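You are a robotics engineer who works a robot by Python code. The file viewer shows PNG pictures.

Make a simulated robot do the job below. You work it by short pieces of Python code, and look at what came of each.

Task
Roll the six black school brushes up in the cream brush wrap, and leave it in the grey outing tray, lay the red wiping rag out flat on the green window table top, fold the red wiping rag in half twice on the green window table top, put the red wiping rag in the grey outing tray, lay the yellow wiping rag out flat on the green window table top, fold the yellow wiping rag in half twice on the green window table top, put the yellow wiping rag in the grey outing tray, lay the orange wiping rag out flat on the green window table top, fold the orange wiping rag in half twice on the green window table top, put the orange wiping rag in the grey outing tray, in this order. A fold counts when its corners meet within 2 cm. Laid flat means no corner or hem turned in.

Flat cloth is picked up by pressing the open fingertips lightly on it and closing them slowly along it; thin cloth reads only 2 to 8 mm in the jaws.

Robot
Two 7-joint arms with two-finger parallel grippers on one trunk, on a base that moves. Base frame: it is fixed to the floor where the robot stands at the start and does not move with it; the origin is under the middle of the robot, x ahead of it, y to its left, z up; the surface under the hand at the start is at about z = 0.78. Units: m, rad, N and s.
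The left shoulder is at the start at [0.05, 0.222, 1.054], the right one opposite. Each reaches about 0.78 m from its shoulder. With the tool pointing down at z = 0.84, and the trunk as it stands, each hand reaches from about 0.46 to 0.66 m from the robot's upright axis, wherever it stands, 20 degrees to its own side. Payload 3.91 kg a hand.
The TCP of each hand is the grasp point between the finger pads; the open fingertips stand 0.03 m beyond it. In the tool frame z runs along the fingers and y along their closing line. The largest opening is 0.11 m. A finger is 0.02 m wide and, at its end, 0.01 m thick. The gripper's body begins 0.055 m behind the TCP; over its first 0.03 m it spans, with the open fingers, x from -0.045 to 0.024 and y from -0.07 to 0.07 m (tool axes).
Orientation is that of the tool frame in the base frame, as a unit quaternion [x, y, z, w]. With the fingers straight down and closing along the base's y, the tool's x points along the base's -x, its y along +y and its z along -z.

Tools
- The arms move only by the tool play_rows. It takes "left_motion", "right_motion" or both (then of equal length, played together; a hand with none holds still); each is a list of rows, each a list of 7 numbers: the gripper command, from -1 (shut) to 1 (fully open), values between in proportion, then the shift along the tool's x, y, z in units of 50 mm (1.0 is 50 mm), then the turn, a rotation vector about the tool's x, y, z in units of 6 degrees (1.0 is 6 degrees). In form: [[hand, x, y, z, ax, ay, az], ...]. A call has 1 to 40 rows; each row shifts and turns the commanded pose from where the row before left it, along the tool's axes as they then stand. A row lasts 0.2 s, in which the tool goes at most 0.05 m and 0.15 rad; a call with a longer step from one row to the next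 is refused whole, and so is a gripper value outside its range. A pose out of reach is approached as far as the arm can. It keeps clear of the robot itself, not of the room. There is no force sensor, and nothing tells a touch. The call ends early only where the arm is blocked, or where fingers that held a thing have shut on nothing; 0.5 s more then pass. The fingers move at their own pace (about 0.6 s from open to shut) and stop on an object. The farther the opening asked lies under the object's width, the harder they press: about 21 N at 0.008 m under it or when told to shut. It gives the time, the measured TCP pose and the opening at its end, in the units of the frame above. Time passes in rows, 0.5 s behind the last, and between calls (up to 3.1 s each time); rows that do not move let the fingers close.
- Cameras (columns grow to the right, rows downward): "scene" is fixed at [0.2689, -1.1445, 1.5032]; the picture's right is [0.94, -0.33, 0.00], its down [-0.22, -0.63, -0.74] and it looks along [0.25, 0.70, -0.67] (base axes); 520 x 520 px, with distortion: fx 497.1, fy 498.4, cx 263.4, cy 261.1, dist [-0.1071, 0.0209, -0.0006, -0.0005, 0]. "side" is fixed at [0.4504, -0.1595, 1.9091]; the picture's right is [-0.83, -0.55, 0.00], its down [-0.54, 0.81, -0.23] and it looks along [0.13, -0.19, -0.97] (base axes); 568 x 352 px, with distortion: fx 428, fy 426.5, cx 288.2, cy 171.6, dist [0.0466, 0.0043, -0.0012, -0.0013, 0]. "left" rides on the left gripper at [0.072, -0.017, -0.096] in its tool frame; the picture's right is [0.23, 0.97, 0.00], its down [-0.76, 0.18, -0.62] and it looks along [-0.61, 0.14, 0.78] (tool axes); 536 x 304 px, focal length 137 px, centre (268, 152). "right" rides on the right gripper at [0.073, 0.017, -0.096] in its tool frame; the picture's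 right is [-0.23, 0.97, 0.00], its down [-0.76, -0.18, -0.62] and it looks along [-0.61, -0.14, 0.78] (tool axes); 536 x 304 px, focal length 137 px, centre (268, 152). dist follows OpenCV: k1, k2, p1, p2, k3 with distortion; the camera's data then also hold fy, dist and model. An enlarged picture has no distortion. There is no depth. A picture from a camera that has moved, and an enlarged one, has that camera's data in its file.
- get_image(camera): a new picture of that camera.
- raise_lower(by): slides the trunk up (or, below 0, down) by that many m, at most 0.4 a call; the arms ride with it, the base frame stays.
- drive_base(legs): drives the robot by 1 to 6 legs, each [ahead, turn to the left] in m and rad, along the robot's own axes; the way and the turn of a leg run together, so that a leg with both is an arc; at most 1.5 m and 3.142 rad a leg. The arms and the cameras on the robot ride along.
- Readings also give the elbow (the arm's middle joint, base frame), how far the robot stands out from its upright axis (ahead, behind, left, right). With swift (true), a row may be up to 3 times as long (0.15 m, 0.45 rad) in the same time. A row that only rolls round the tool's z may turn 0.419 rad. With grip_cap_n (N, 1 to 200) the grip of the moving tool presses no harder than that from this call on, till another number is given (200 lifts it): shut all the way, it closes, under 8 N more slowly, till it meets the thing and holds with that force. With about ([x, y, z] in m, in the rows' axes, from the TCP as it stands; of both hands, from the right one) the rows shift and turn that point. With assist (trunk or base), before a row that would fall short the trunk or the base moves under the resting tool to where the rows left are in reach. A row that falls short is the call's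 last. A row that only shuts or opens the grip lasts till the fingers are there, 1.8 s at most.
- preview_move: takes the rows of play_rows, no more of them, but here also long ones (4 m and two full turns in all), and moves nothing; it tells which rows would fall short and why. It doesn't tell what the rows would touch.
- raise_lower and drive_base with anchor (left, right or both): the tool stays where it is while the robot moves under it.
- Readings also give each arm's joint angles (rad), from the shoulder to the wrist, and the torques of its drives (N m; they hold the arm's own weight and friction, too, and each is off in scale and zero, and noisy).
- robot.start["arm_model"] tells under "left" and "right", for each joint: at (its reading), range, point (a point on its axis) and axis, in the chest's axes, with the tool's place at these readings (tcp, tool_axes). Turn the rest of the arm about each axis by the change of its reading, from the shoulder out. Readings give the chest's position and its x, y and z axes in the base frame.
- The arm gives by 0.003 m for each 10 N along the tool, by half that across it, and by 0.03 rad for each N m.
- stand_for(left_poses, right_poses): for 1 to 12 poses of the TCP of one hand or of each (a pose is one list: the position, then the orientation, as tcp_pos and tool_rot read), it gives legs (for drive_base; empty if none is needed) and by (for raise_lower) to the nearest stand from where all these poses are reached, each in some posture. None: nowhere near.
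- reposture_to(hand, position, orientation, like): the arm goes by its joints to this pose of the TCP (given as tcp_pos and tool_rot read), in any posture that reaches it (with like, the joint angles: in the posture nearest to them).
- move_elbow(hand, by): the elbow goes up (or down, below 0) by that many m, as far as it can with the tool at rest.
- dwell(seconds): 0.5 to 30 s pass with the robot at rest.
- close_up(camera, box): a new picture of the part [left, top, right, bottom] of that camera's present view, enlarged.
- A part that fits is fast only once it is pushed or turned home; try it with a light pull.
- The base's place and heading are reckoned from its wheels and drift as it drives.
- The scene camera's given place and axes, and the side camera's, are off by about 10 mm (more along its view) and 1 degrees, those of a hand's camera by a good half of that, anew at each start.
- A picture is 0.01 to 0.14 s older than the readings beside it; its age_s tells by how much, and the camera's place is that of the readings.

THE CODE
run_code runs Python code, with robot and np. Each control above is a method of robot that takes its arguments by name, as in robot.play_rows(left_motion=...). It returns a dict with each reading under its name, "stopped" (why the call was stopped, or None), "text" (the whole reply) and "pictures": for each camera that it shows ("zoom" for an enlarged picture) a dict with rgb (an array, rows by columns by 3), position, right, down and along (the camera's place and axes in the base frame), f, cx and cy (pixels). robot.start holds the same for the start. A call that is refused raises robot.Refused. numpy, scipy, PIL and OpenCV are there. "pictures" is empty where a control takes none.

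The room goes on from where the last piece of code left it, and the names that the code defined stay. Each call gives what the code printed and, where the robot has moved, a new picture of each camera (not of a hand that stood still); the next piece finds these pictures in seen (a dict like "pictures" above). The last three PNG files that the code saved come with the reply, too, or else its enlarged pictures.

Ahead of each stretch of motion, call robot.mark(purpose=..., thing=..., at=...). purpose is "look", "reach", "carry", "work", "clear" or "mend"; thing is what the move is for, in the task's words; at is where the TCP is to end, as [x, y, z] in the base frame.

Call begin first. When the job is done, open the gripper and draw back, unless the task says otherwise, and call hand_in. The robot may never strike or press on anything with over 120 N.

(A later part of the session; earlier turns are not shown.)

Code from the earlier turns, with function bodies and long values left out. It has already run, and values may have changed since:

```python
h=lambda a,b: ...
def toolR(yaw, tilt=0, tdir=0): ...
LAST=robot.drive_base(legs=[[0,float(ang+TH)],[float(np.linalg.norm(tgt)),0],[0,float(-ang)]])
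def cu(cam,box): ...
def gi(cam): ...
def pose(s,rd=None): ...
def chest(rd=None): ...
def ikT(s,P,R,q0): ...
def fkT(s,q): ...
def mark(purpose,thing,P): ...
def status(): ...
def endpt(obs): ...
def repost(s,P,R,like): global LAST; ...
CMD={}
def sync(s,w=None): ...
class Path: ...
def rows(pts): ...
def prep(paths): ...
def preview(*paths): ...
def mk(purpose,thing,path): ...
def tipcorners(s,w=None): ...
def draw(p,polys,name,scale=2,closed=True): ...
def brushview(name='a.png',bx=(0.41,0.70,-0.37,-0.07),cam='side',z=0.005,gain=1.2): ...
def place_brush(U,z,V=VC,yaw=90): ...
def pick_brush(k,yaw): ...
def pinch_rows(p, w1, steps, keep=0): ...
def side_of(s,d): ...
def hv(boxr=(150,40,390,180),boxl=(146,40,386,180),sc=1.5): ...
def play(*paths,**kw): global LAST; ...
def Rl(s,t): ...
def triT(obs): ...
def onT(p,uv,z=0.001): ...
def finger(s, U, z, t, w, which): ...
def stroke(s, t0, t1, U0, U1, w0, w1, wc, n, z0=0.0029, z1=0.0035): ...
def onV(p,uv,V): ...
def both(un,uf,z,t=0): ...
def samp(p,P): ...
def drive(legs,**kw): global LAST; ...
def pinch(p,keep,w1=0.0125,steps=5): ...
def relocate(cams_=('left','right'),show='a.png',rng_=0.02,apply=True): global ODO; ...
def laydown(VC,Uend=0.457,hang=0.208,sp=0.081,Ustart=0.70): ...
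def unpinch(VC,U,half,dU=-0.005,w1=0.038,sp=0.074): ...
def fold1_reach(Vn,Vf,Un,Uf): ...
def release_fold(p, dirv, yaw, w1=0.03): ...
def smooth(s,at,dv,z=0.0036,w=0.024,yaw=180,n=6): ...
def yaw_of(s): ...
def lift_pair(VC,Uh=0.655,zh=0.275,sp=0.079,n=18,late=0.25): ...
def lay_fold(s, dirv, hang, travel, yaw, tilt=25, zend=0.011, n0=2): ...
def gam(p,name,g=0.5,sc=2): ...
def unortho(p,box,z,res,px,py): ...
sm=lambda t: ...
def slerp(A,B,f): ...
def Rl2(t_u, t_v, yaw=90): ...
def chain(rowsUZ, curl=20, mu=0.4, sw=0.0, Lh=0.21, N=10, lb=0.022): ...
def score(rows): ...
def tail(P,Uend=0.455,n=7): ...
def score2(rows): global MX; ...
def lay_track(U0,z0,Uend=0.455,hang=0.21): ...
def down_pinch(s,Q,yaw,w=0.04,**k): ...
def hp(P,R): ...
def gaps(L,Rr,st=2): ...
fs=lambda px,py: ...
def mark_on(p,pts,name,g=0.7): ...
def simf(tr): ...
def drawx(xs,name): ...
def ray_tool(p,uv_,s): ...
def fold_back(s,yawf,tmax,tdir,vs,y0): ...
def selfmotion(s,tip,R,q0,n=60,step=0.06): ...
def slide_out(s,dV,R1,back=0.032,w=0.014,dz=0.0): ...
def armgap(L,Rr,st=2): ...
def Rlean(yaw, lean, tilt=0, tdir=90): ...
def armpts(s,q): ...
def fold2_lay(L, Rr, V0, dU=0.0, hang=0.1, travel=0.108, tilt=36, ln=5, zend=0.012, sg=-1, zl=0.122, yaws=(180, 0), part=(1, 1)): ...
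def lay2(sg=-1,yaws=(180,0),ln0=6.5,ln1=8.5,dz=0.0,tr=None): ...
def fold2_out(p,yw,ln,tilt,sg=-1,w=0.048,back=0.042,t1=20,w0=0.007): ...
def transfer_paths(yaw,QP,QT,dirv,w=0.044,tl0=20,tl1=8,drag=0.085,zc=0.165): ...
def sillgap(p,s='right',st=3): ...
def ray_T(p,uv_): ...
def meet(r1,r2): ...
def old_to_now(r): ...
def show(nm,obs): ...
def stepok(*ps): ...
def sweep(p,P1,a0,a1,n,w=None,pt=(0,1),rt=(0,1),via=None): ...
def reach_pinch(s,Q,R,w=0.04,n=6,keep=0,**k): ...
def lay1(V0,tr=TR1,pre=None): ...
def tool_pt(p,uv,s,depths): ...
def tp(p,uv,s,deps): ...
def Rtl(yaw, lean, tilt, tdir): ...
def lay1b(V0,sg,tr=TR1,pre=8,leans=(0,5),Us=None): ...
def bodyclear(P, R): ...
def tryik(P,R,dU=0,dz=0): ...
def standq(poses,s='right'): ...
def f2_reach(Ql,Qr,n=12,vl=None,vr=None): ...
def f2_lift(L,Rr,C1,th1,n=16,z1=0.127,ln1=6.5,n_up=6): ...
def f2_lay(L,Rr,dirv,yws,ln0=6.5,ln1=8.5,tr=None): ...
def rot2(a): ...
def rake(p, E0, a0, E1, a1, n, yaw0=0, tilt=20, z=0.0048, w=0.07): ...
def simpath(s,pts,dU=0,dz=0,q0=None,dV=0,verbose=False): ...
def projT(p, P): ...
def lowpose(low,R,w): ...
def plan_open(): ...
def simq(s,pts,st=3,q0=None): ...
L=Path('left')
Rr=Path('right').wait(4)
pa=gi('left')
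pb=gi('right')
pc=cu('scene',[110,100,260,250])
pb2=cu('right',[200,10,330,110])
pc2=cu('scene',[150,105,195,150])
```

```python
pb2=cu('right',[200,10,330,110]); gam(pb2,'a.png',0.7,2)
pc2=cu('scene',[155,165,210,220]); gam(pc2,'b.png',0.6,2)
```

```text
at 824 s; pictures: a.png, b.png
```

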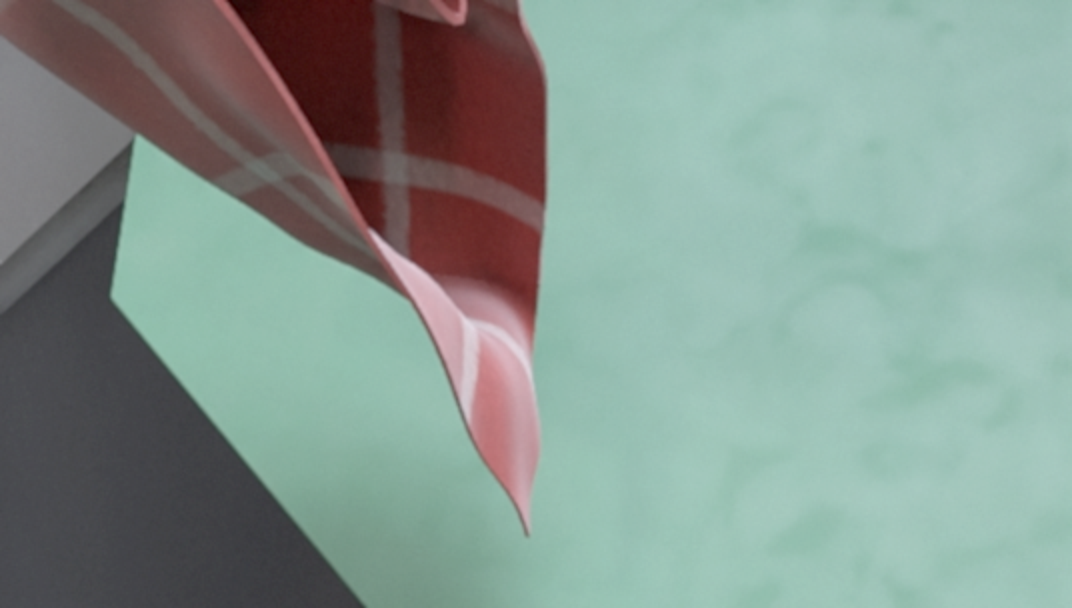

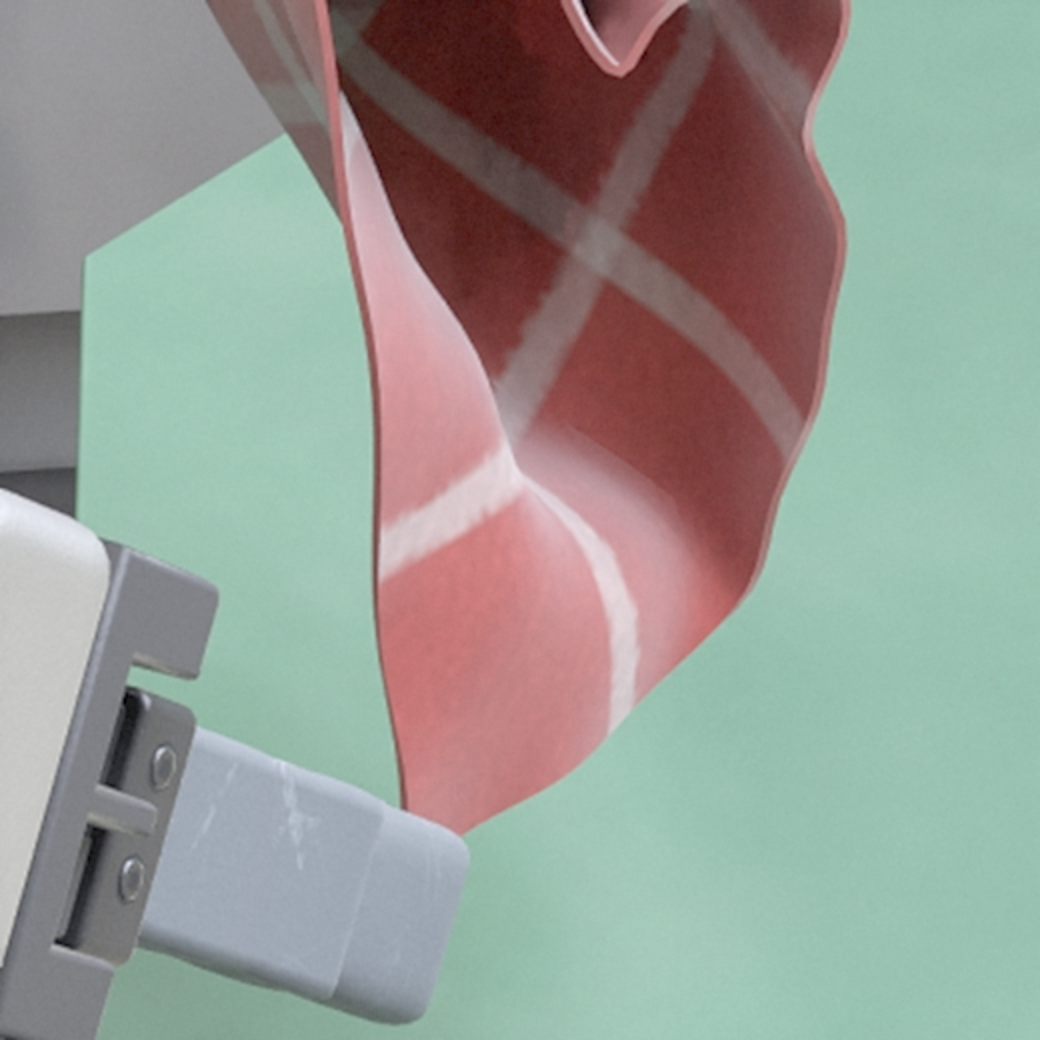

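```python
print('s1 hem',triT([(pb2,h(465,410)),(pc2,h(380,560))]))
print('cross',triT([(pb2,h(472,325)),(pc2,h(510,468))]))
print('s1 open',triT([(pb2,h(533,375)),(pc2,h(620,715))]))
print('tip',triT([(pb2,h(528,537)),(pc2,h(412,858))]))
```

```text
s1 hem (array([ 0.4449, -0.1755,  0.0805]), array([0.0002, 0.0002]))
cross (array([ 0.4591, -0.1602,  0.0805]), array([0.0003, 0.0003]))
s1 open (array([ 0.4701, -0.1576,  0.0453]), array([0.0026, 0.0026]))
tip (array([ 0.4437, -0.1914,  0.0497]), array([0.0013, 0.0013]))
at 824 s; pictures: none, as the robot has not moved
```

```python
Rq=toolR(52,54,52); Gq=np.array([0.459,-0.168,0.058])
Rr=Path('right').to(Gq,Rq,0.05,n=9,via=[Gq-Rq[:,2]*0.055])
for w_ in (0.036,0.022,0.010): Rr.add(Gq,Rq,w_)
Rr.add(Gq,Rq,0.0).wait(1)
r=preview(Rr); print(stepok(Rr))
if 'every row' in r['text']:
    mk('mend','red wiping rag',Rr); play(Rr)
    pb=cu('right',[170,10,370,190]); gam(pb,'a.png',0.6,2)
    pc=cu('scene',[110,90,260,240]); gam(pc,'b.png',0.8,2)
```

```text
14 rows: every row is in reach
max step 0.023 0.016
True
right tip [ 0.4589 -0.1678  0.0572] err mm [-0.1  0.2 -0.8] rot err [ 0.1  0.1 -0. ] w 0.0022 q [ 1.4   0.62 -1.68  2.   -2.45  0.68  0.86] tq [12.22, 0.24, 6.88, 1.41]
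at 832 s; pictures: scene, right, side, a.png, b.png
```

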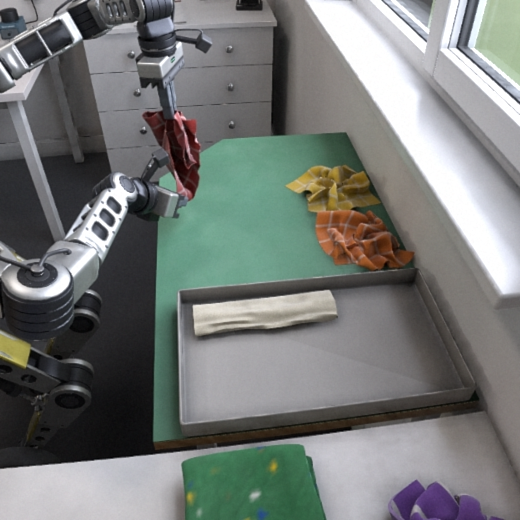

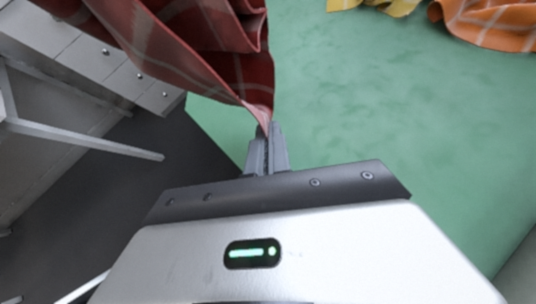

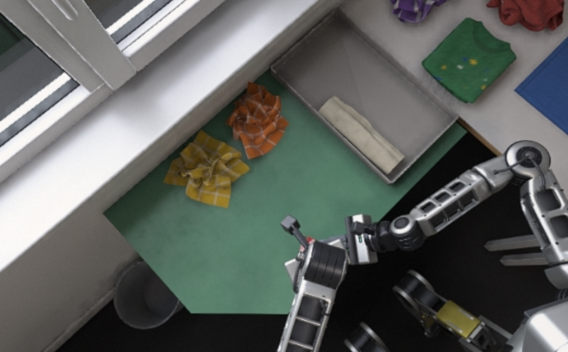

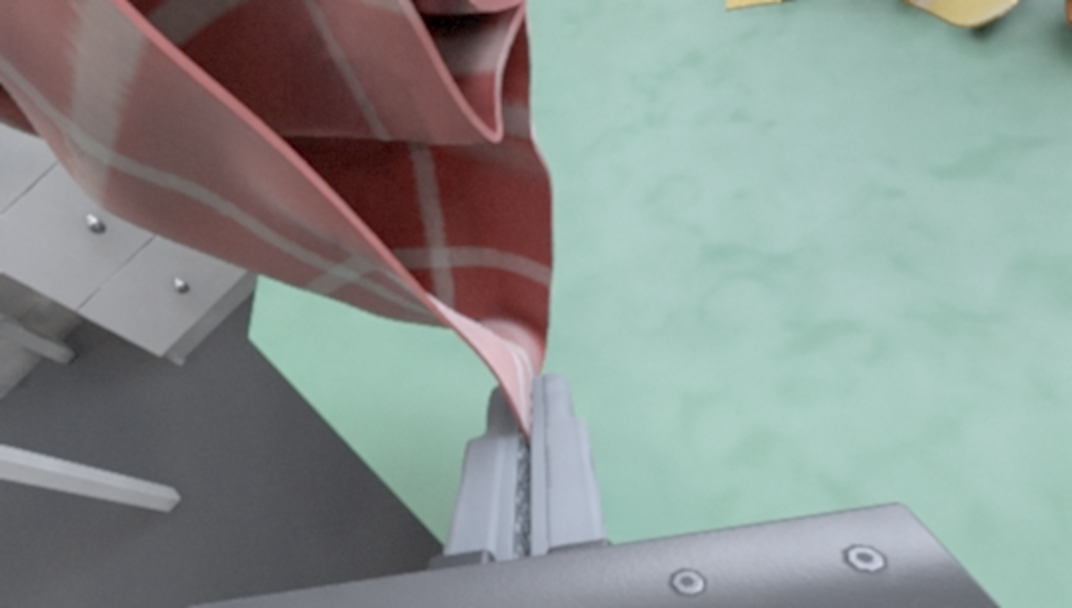

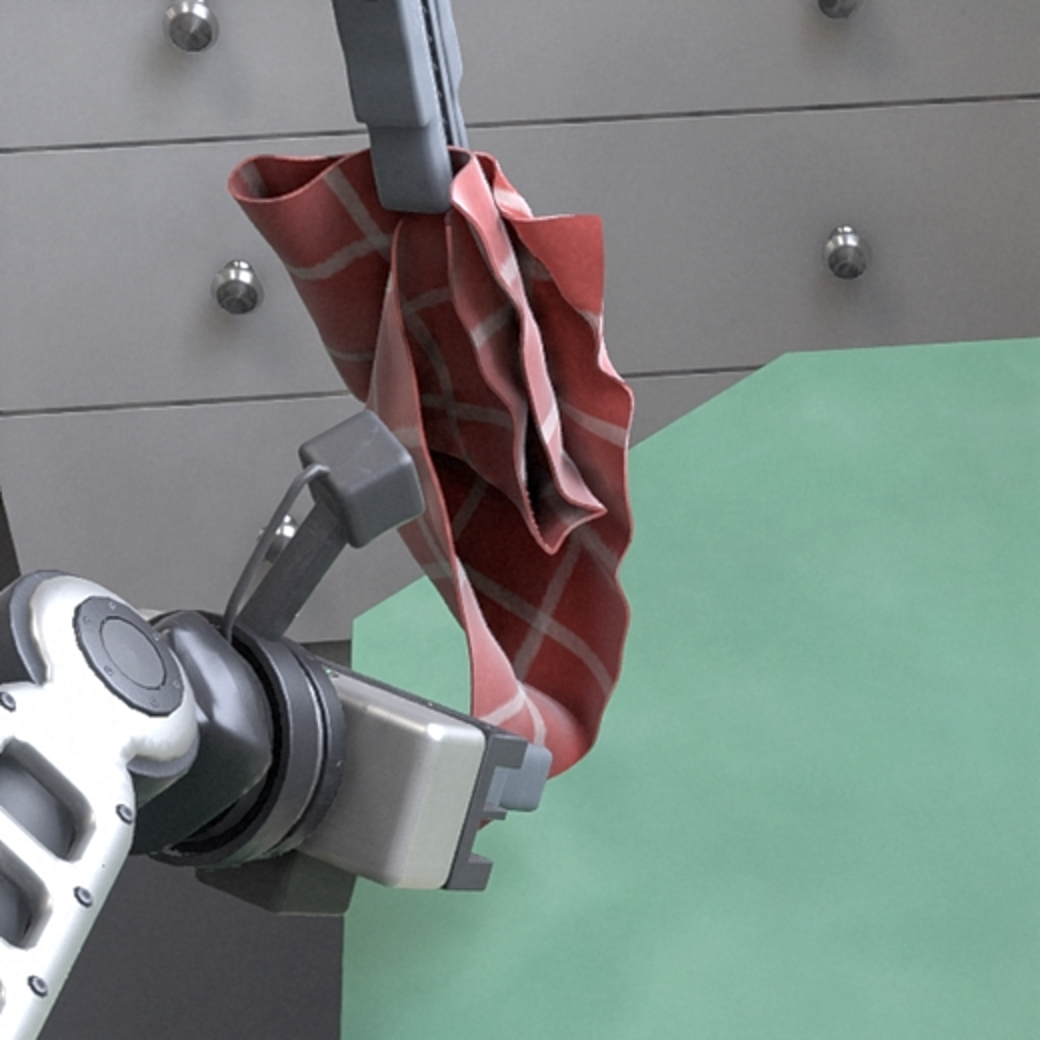

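```python
sync('left',0.0)
P,R,w=CMD['left']
L=Path('left').wait(2).to(P+np.array([0,0.008,0.024]),R,0.0,n=7)
r=preview(L)
if 'every row' in r['text']:
    mk('mend','red wiping rag',L); play(L,grip_cap_n=3)
    print(LAST['text'][:400])
    pb=cu('right',[120,0,380,190]); gam(pb,'a.png',0.6,2)
    pc=cu('scene',[110,80,260,230]); gam(pc,'b.png',0.8,2)
```

```text
9 rows: every row is in reach
left tip [ 0.4505 -0.1029  0.2482] err mm [ 0.2 -0.3 -0.7] rot err [-0.1  0.1 -0. ] w 0.004 q [ 1.98  0.44 -1.51  1.42  1.87 -1.82 -2.48] tq [13.5, 0.61, 5.81, -2.07]
time_s: 834.3
left_tcp_pos: [0.4116, -0.199, 1.0572]
left_tool_rot: [0.96, -0.278, 0.024, -0.002]
left_grip_width: 0.004
left_joint angles: [1.977, 0.436, -1.511, 1.417, 1.868, -1.822, -2.475]
left_joint torques: [13.5, 0.61, 5.81, -2.07, -0.46, -0.15, -0.17]
left_elbow: [0.296, 0.057, 1.162]
right_tcp_pos: [0.389, -0.2795, 0.8552]
right_tool_rot: [0.837, 0.303, 0.428, -0.156]
right_grip_width: 0.
at 834 s; pictures: scene, left, side, a.png, b.png
```

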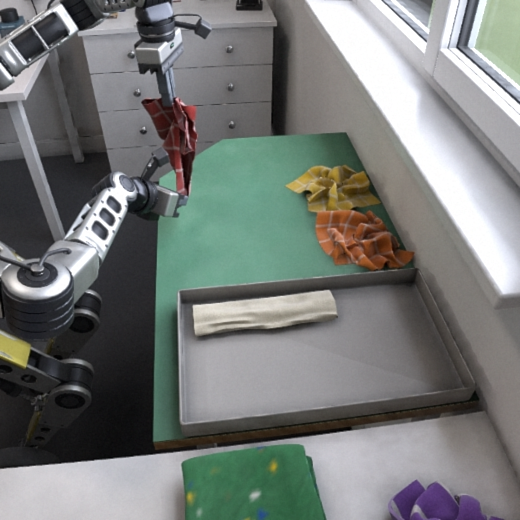

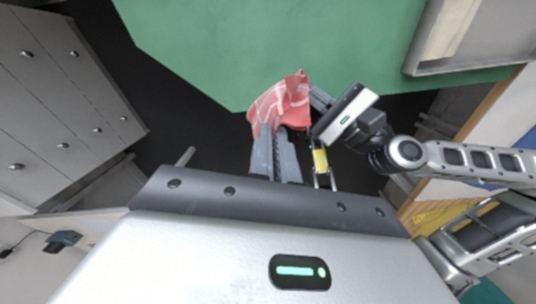

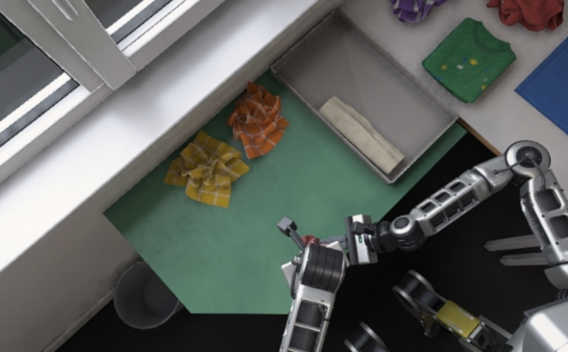

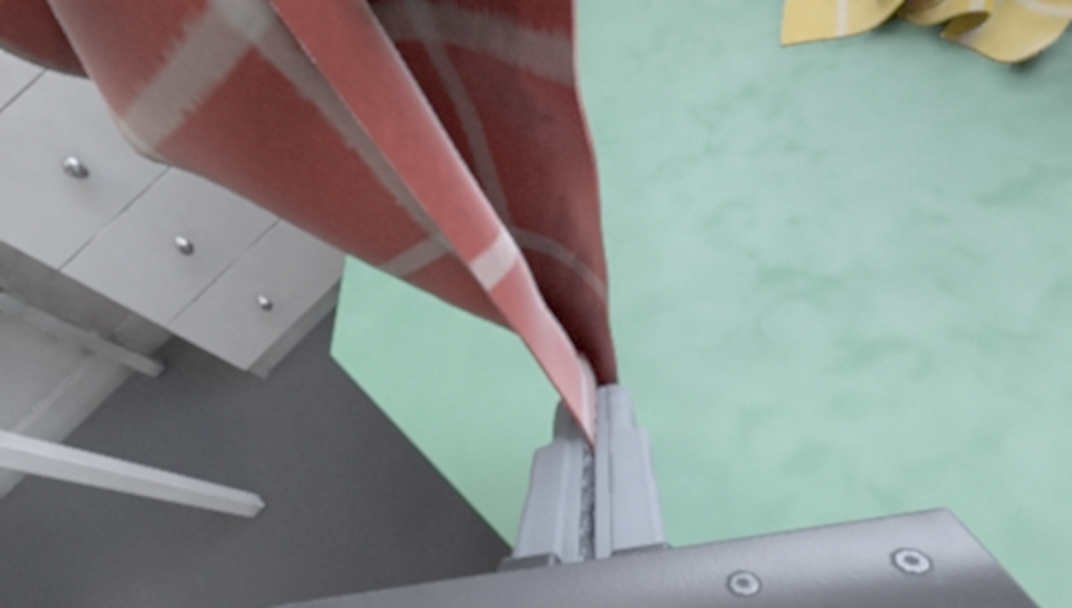

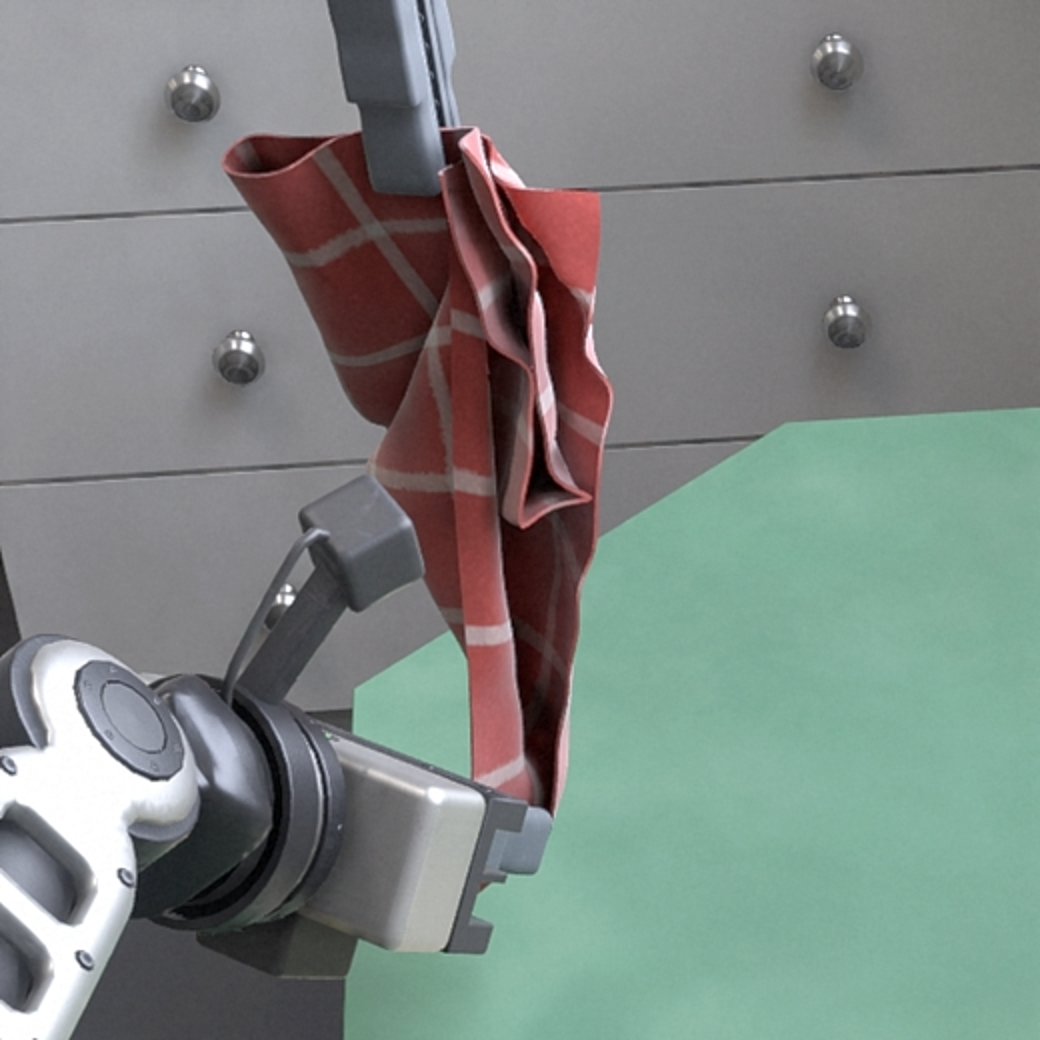

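```python
pc2=cu('scene',[150,90,195,135]); gam(pc2,'a.png',0.6,2)
pa2=cu('left',[245,85,325,150]); gam(pa2,'b.png',0.6,2)
status()
```

```text
left tcp [ 0.4491 -0.1029  1.0572] tip [ 0.4505 -0.1029  1.0272] z [ 0.05  0.   -1.  ] yaw -20.2 w 0.004 q [ 1.98  0.44 -1.51  1.42  1.87 -1.82 -2.48] tq [13.5, 0.61, 5.81, -2.07, -0.46, -0.15, -0.17] elb z 1.162
right tcp [ 0.444  -0.1863  0.8552] tip [ 0.4589 -0.1671  0.8377] z [ 0.5   0.64 -0.58] yaw 51.9 w 0.0022 q [ 1.4   0.62 -1.67  2.   -2.45  0.68  0.86] tq [11.23, 0.74, 5.19, 1.48, -0.19, -0.05, 0.07] elb z 1.006
t 834.3 stopped None chest [-0.0196 -0.21    1.0509]
at 834 s; pictures: a.png, b.png
```

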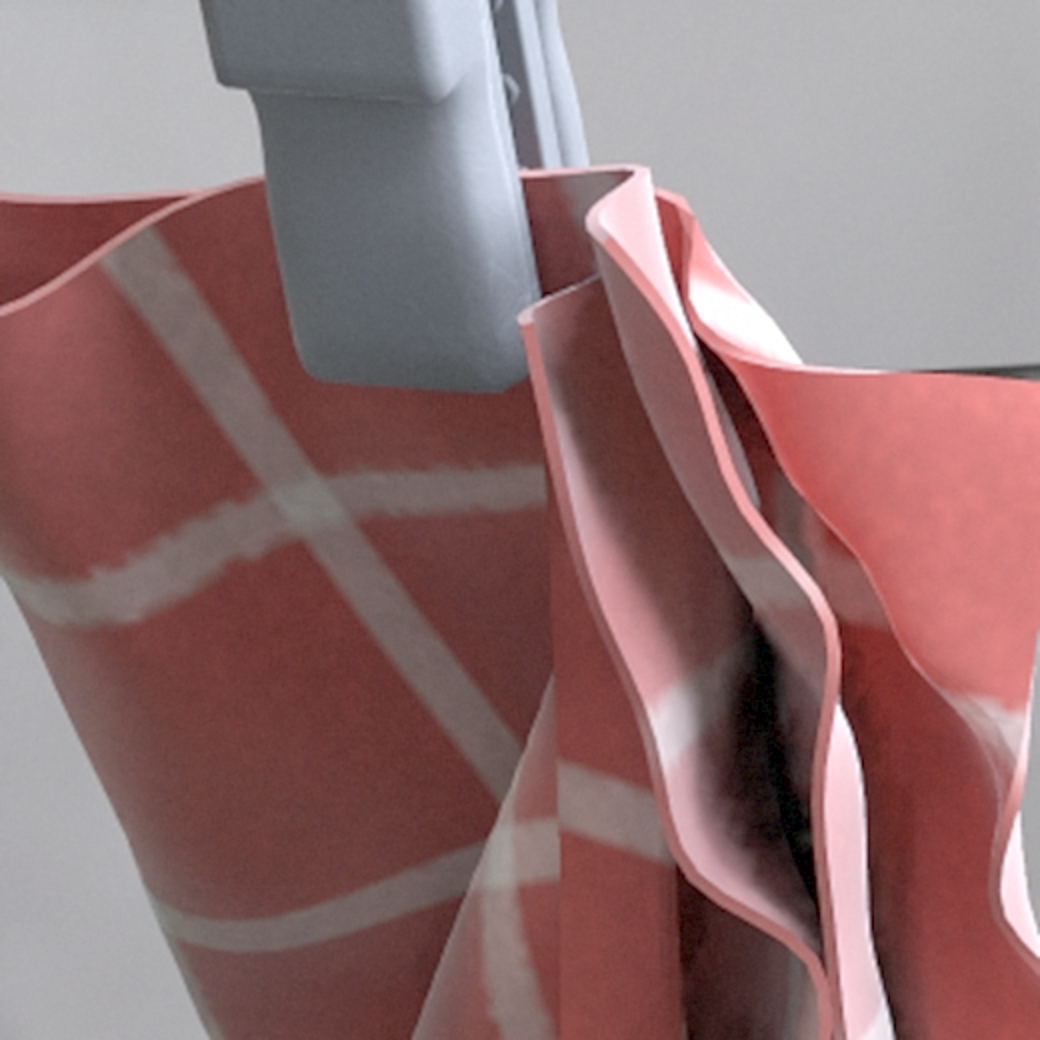

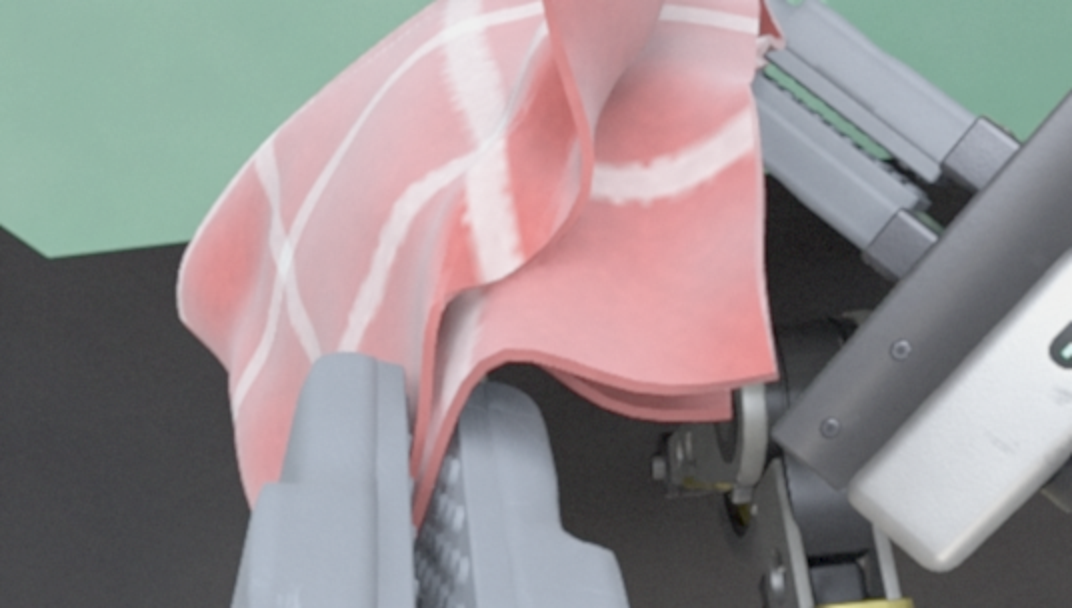

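```python
sync('left',0.0)
L=Path('left').wait(1)
mk('mend','red wiping rag',L); play(L,grip_cap_n=200)
P,R,w=CMD['right']
Rr=Path('right').add(P,R,0.016).add(P,R,0.03).to(np.array([0.405,-0.265,0.10]),toolR(60,45,60),0.05,n=8,via=[P-R[:,2]*0.05])
r=preview(Rr)
if 'every row' in r['text']:
    mk('mend','red wiping rag',Rr); play(Rr)
    pb=gi('right'); gam(pb,'a.png',0.6,2)
    pc=cu('scene',[110,80,260,230]); gam(pc,'b.png',0.8,2)
```

```text
left tip [ 0.4506 -0.1032  0.2482] err mm [ 0.  -0.4  0. ] rot err [ 0.5 -0.   0. ] w 0.0031 q [ 1.98  0.43 -1.51  1.41  1.86 -1.83 -2.47] tq [13.97, 1.04, 5.67, -2.14]
10 rows: every row is in reach
right tip [ 0.405  -0.265   0.0996] err mm [-0.  -0.  -0.4] rot err [ 0.3 -0.1 -0.1] w 0.0502 q [ 1.7   0.97 -1.79  2.22 -1.82  0.67  0.34] tq [9.82, -0.87, 6.21, 0.58]
at 838 s; pictures: scene, right, side, a.png, b.png
```

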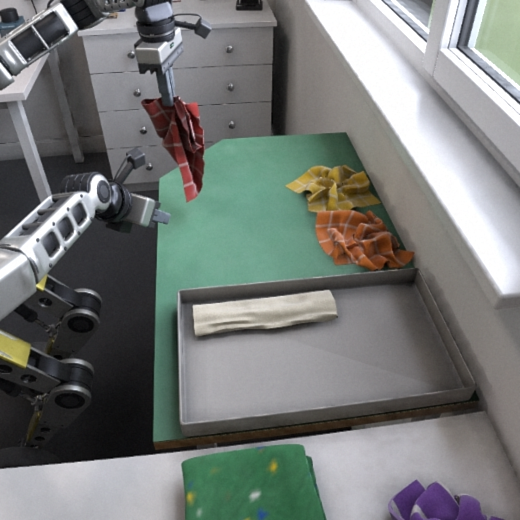

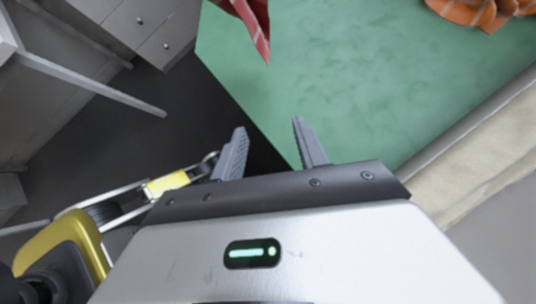

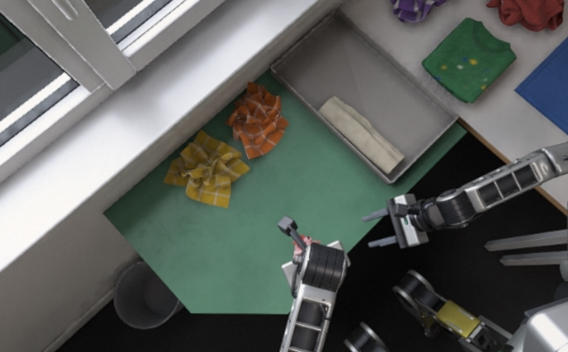

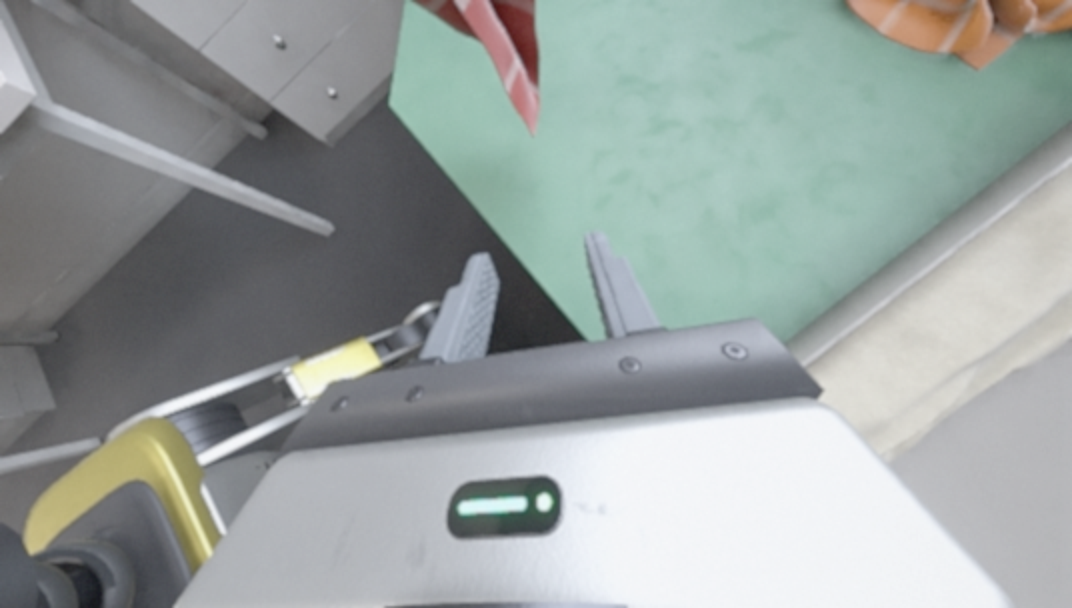

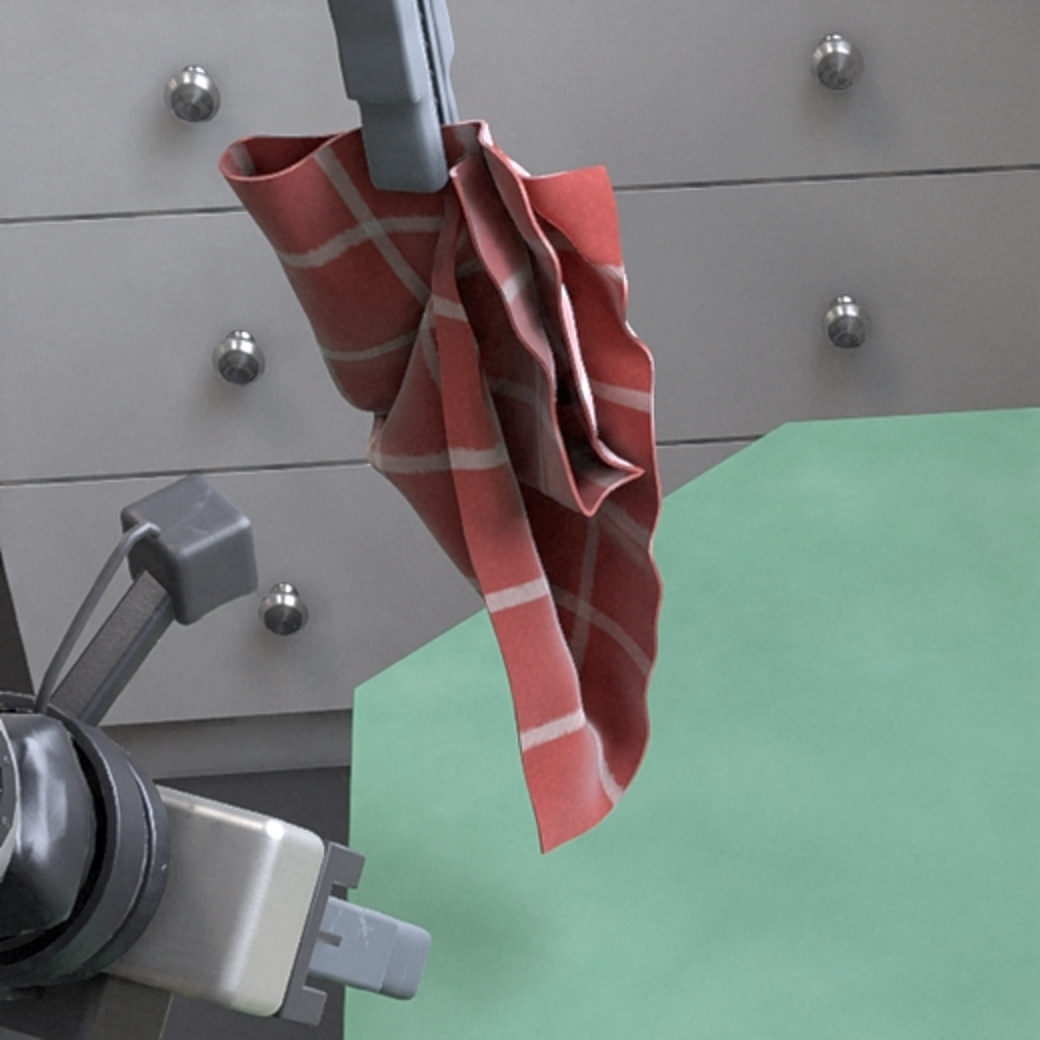

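```python
pc2=cu('scene',[163,90,193,120]); gam(pc2,'a.png',0.5,2)
pa2=cu('left',[262,105,312,140]); gam(pa2,'b.png',0.9,2)
```

```text
at 838 s; pictures: a.png, b.png
```

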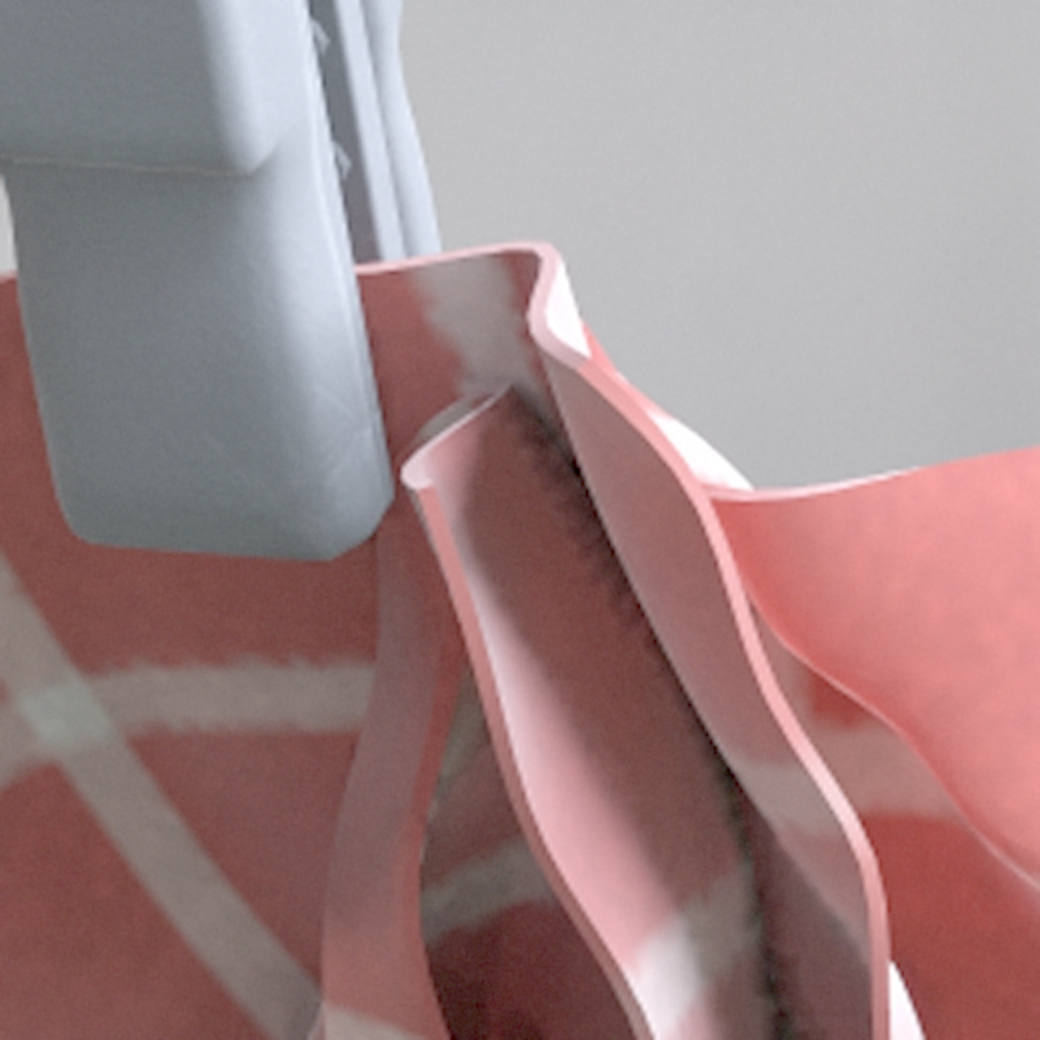

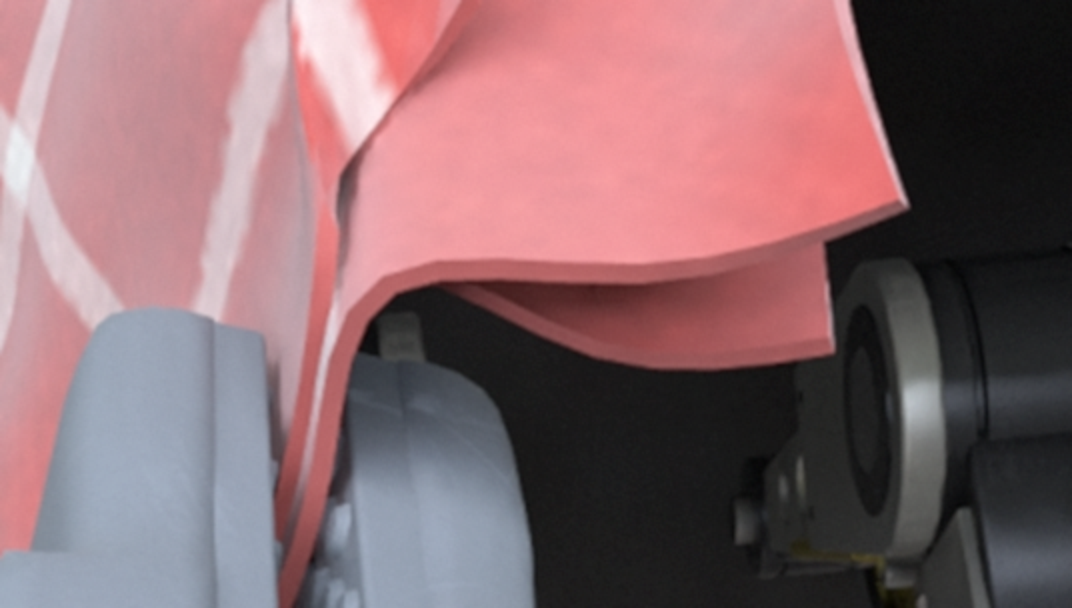

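```python
pb2=cu('right',[215,0,300,72]); gam(pb2,'a.png',0.7,2)
pc2=cu('scene',[165,135,235,205]); gam(pc2,'b.png',0.6,2)
```

```text
at 838 s; pictures: a.png, b.png
```

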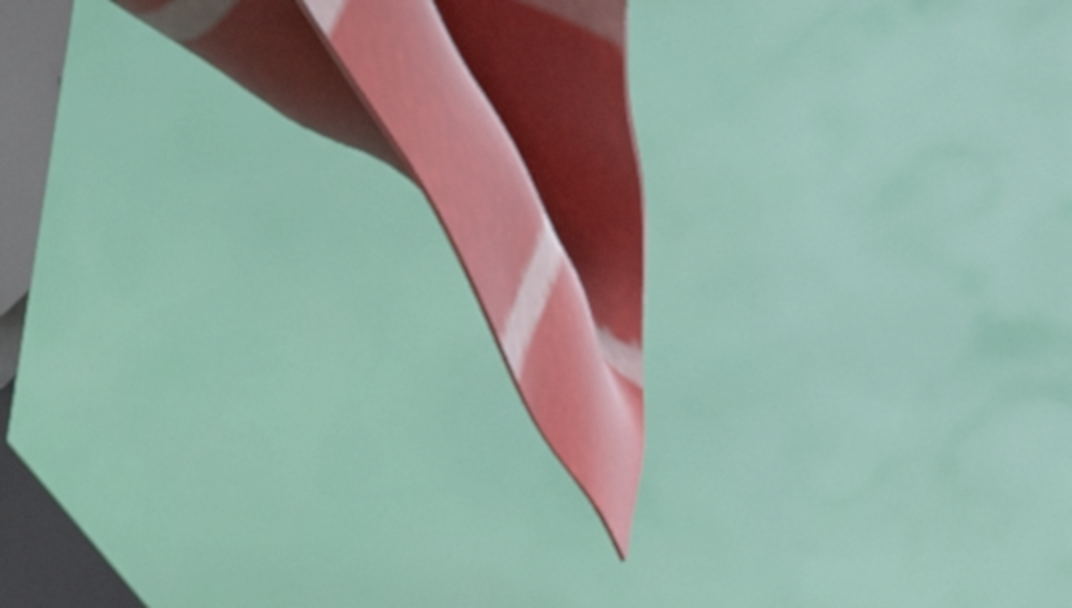

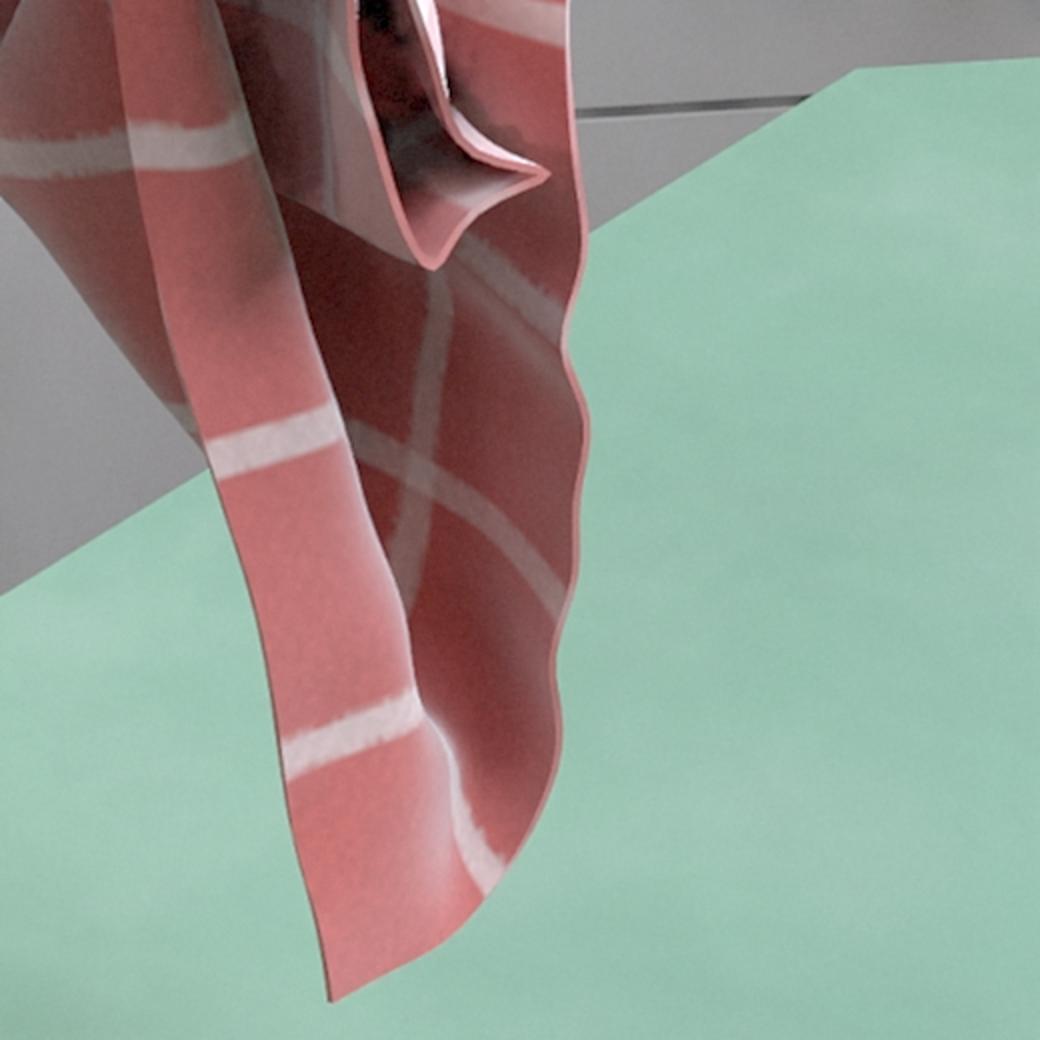

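```python
print('tip',triT([(pb2,h(624,560)),(pc2,h(331,1001))]))
print('s1 hem',triT([(pb2,h(510,360)),(pc2,h(285,760))]))
print('s1 fold',triT([(pb2,h(556,242)),(pc2,h(418,706))]))
print('s2 hem',triT([(pb2,h(318,18)),(pc2,h(212,460))]))
print('open s1',triT([(pb2,h(641,370)),(pc2,h(495,880))]))
```

```text
tip (array([ 0.4673, -0.1725,  0.055 ]), array([0.0001, 0.0001]))
s1 hem (array([ 0.4642, -0.1564,  0.0866]), array([0.0001, 0.0001]))
s1 fold (array([ 0.4832, -0.1433,  0.0846]), array([0.0007, 0.0007]))
s2 hem (array([ 0.4584, -0.1432,  0.129 ]), array([0.0003, 0.0003]))
open s1 (array([ 0.4922, -0.1472,  0.0563]), array([0., 0.]))
at 838 s; pictures: none, as the robot has not moved
```

```python
Rq=toolR(42,55,42); side=np.array([np.sin(np.radians(42)),-np.cos(np.radians(42)),0])
F=np.array([0.4735,-0.1405,0.101]); Gq=F+side*0.007
Rr=Path('right').to(Gq,Rq,0.030,n=10,via=[Gq-Rq[:,2]*0.045+np.array([0,0,-0.01])])
r=preview(Rr); print(stepok(Rr)); L=Path('left').wait(10); print(armgap(L,Rr,5))
if 'every row' in r['text']:
    mk('mend','red wiping rag',Rr); play(Rr)
    pb=cu('right',[200,40,340,170]); gam(pb,'a.png',0.6,2)
    pc=cu('scene',[130,90,250,210]); gam(pc,'b.png',0.8,2)
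```

```text
10 rows: every row is in reach
max step 0.036 0.018
True
(0, 140, (0.33)) (5, 92, (0.33)) (10, 69, (0.33))
[ 1.97  0.44 -1.51  1.42  1.86 -1.82 -2.47] [ 1.5   0.49 -1.65  1.98 -2.5   0.89  1.11]
(array([ 1.9737,  0.4364, -1.5105,  1.4196,  1.8646, -1.8218, -2.4746]), array([ 1.5004,  0.4912, -1.6523,  1.9778, -2.5015,  0.8878,  1.1113]))
right tip [ 0.478  -0.1451  0.1004] err mm [-0.2  0.6 -0.6] rot err [ 0.3  0.2 -0.2] w 0.0291 q [ 1.5   0.49 -1.65  1.98 -2.5   0.89  1.12] tq [12.61, 0.44, 7.03, 1.11]
at 841 s; pictures: scene, right, side, a.png, b.png
```

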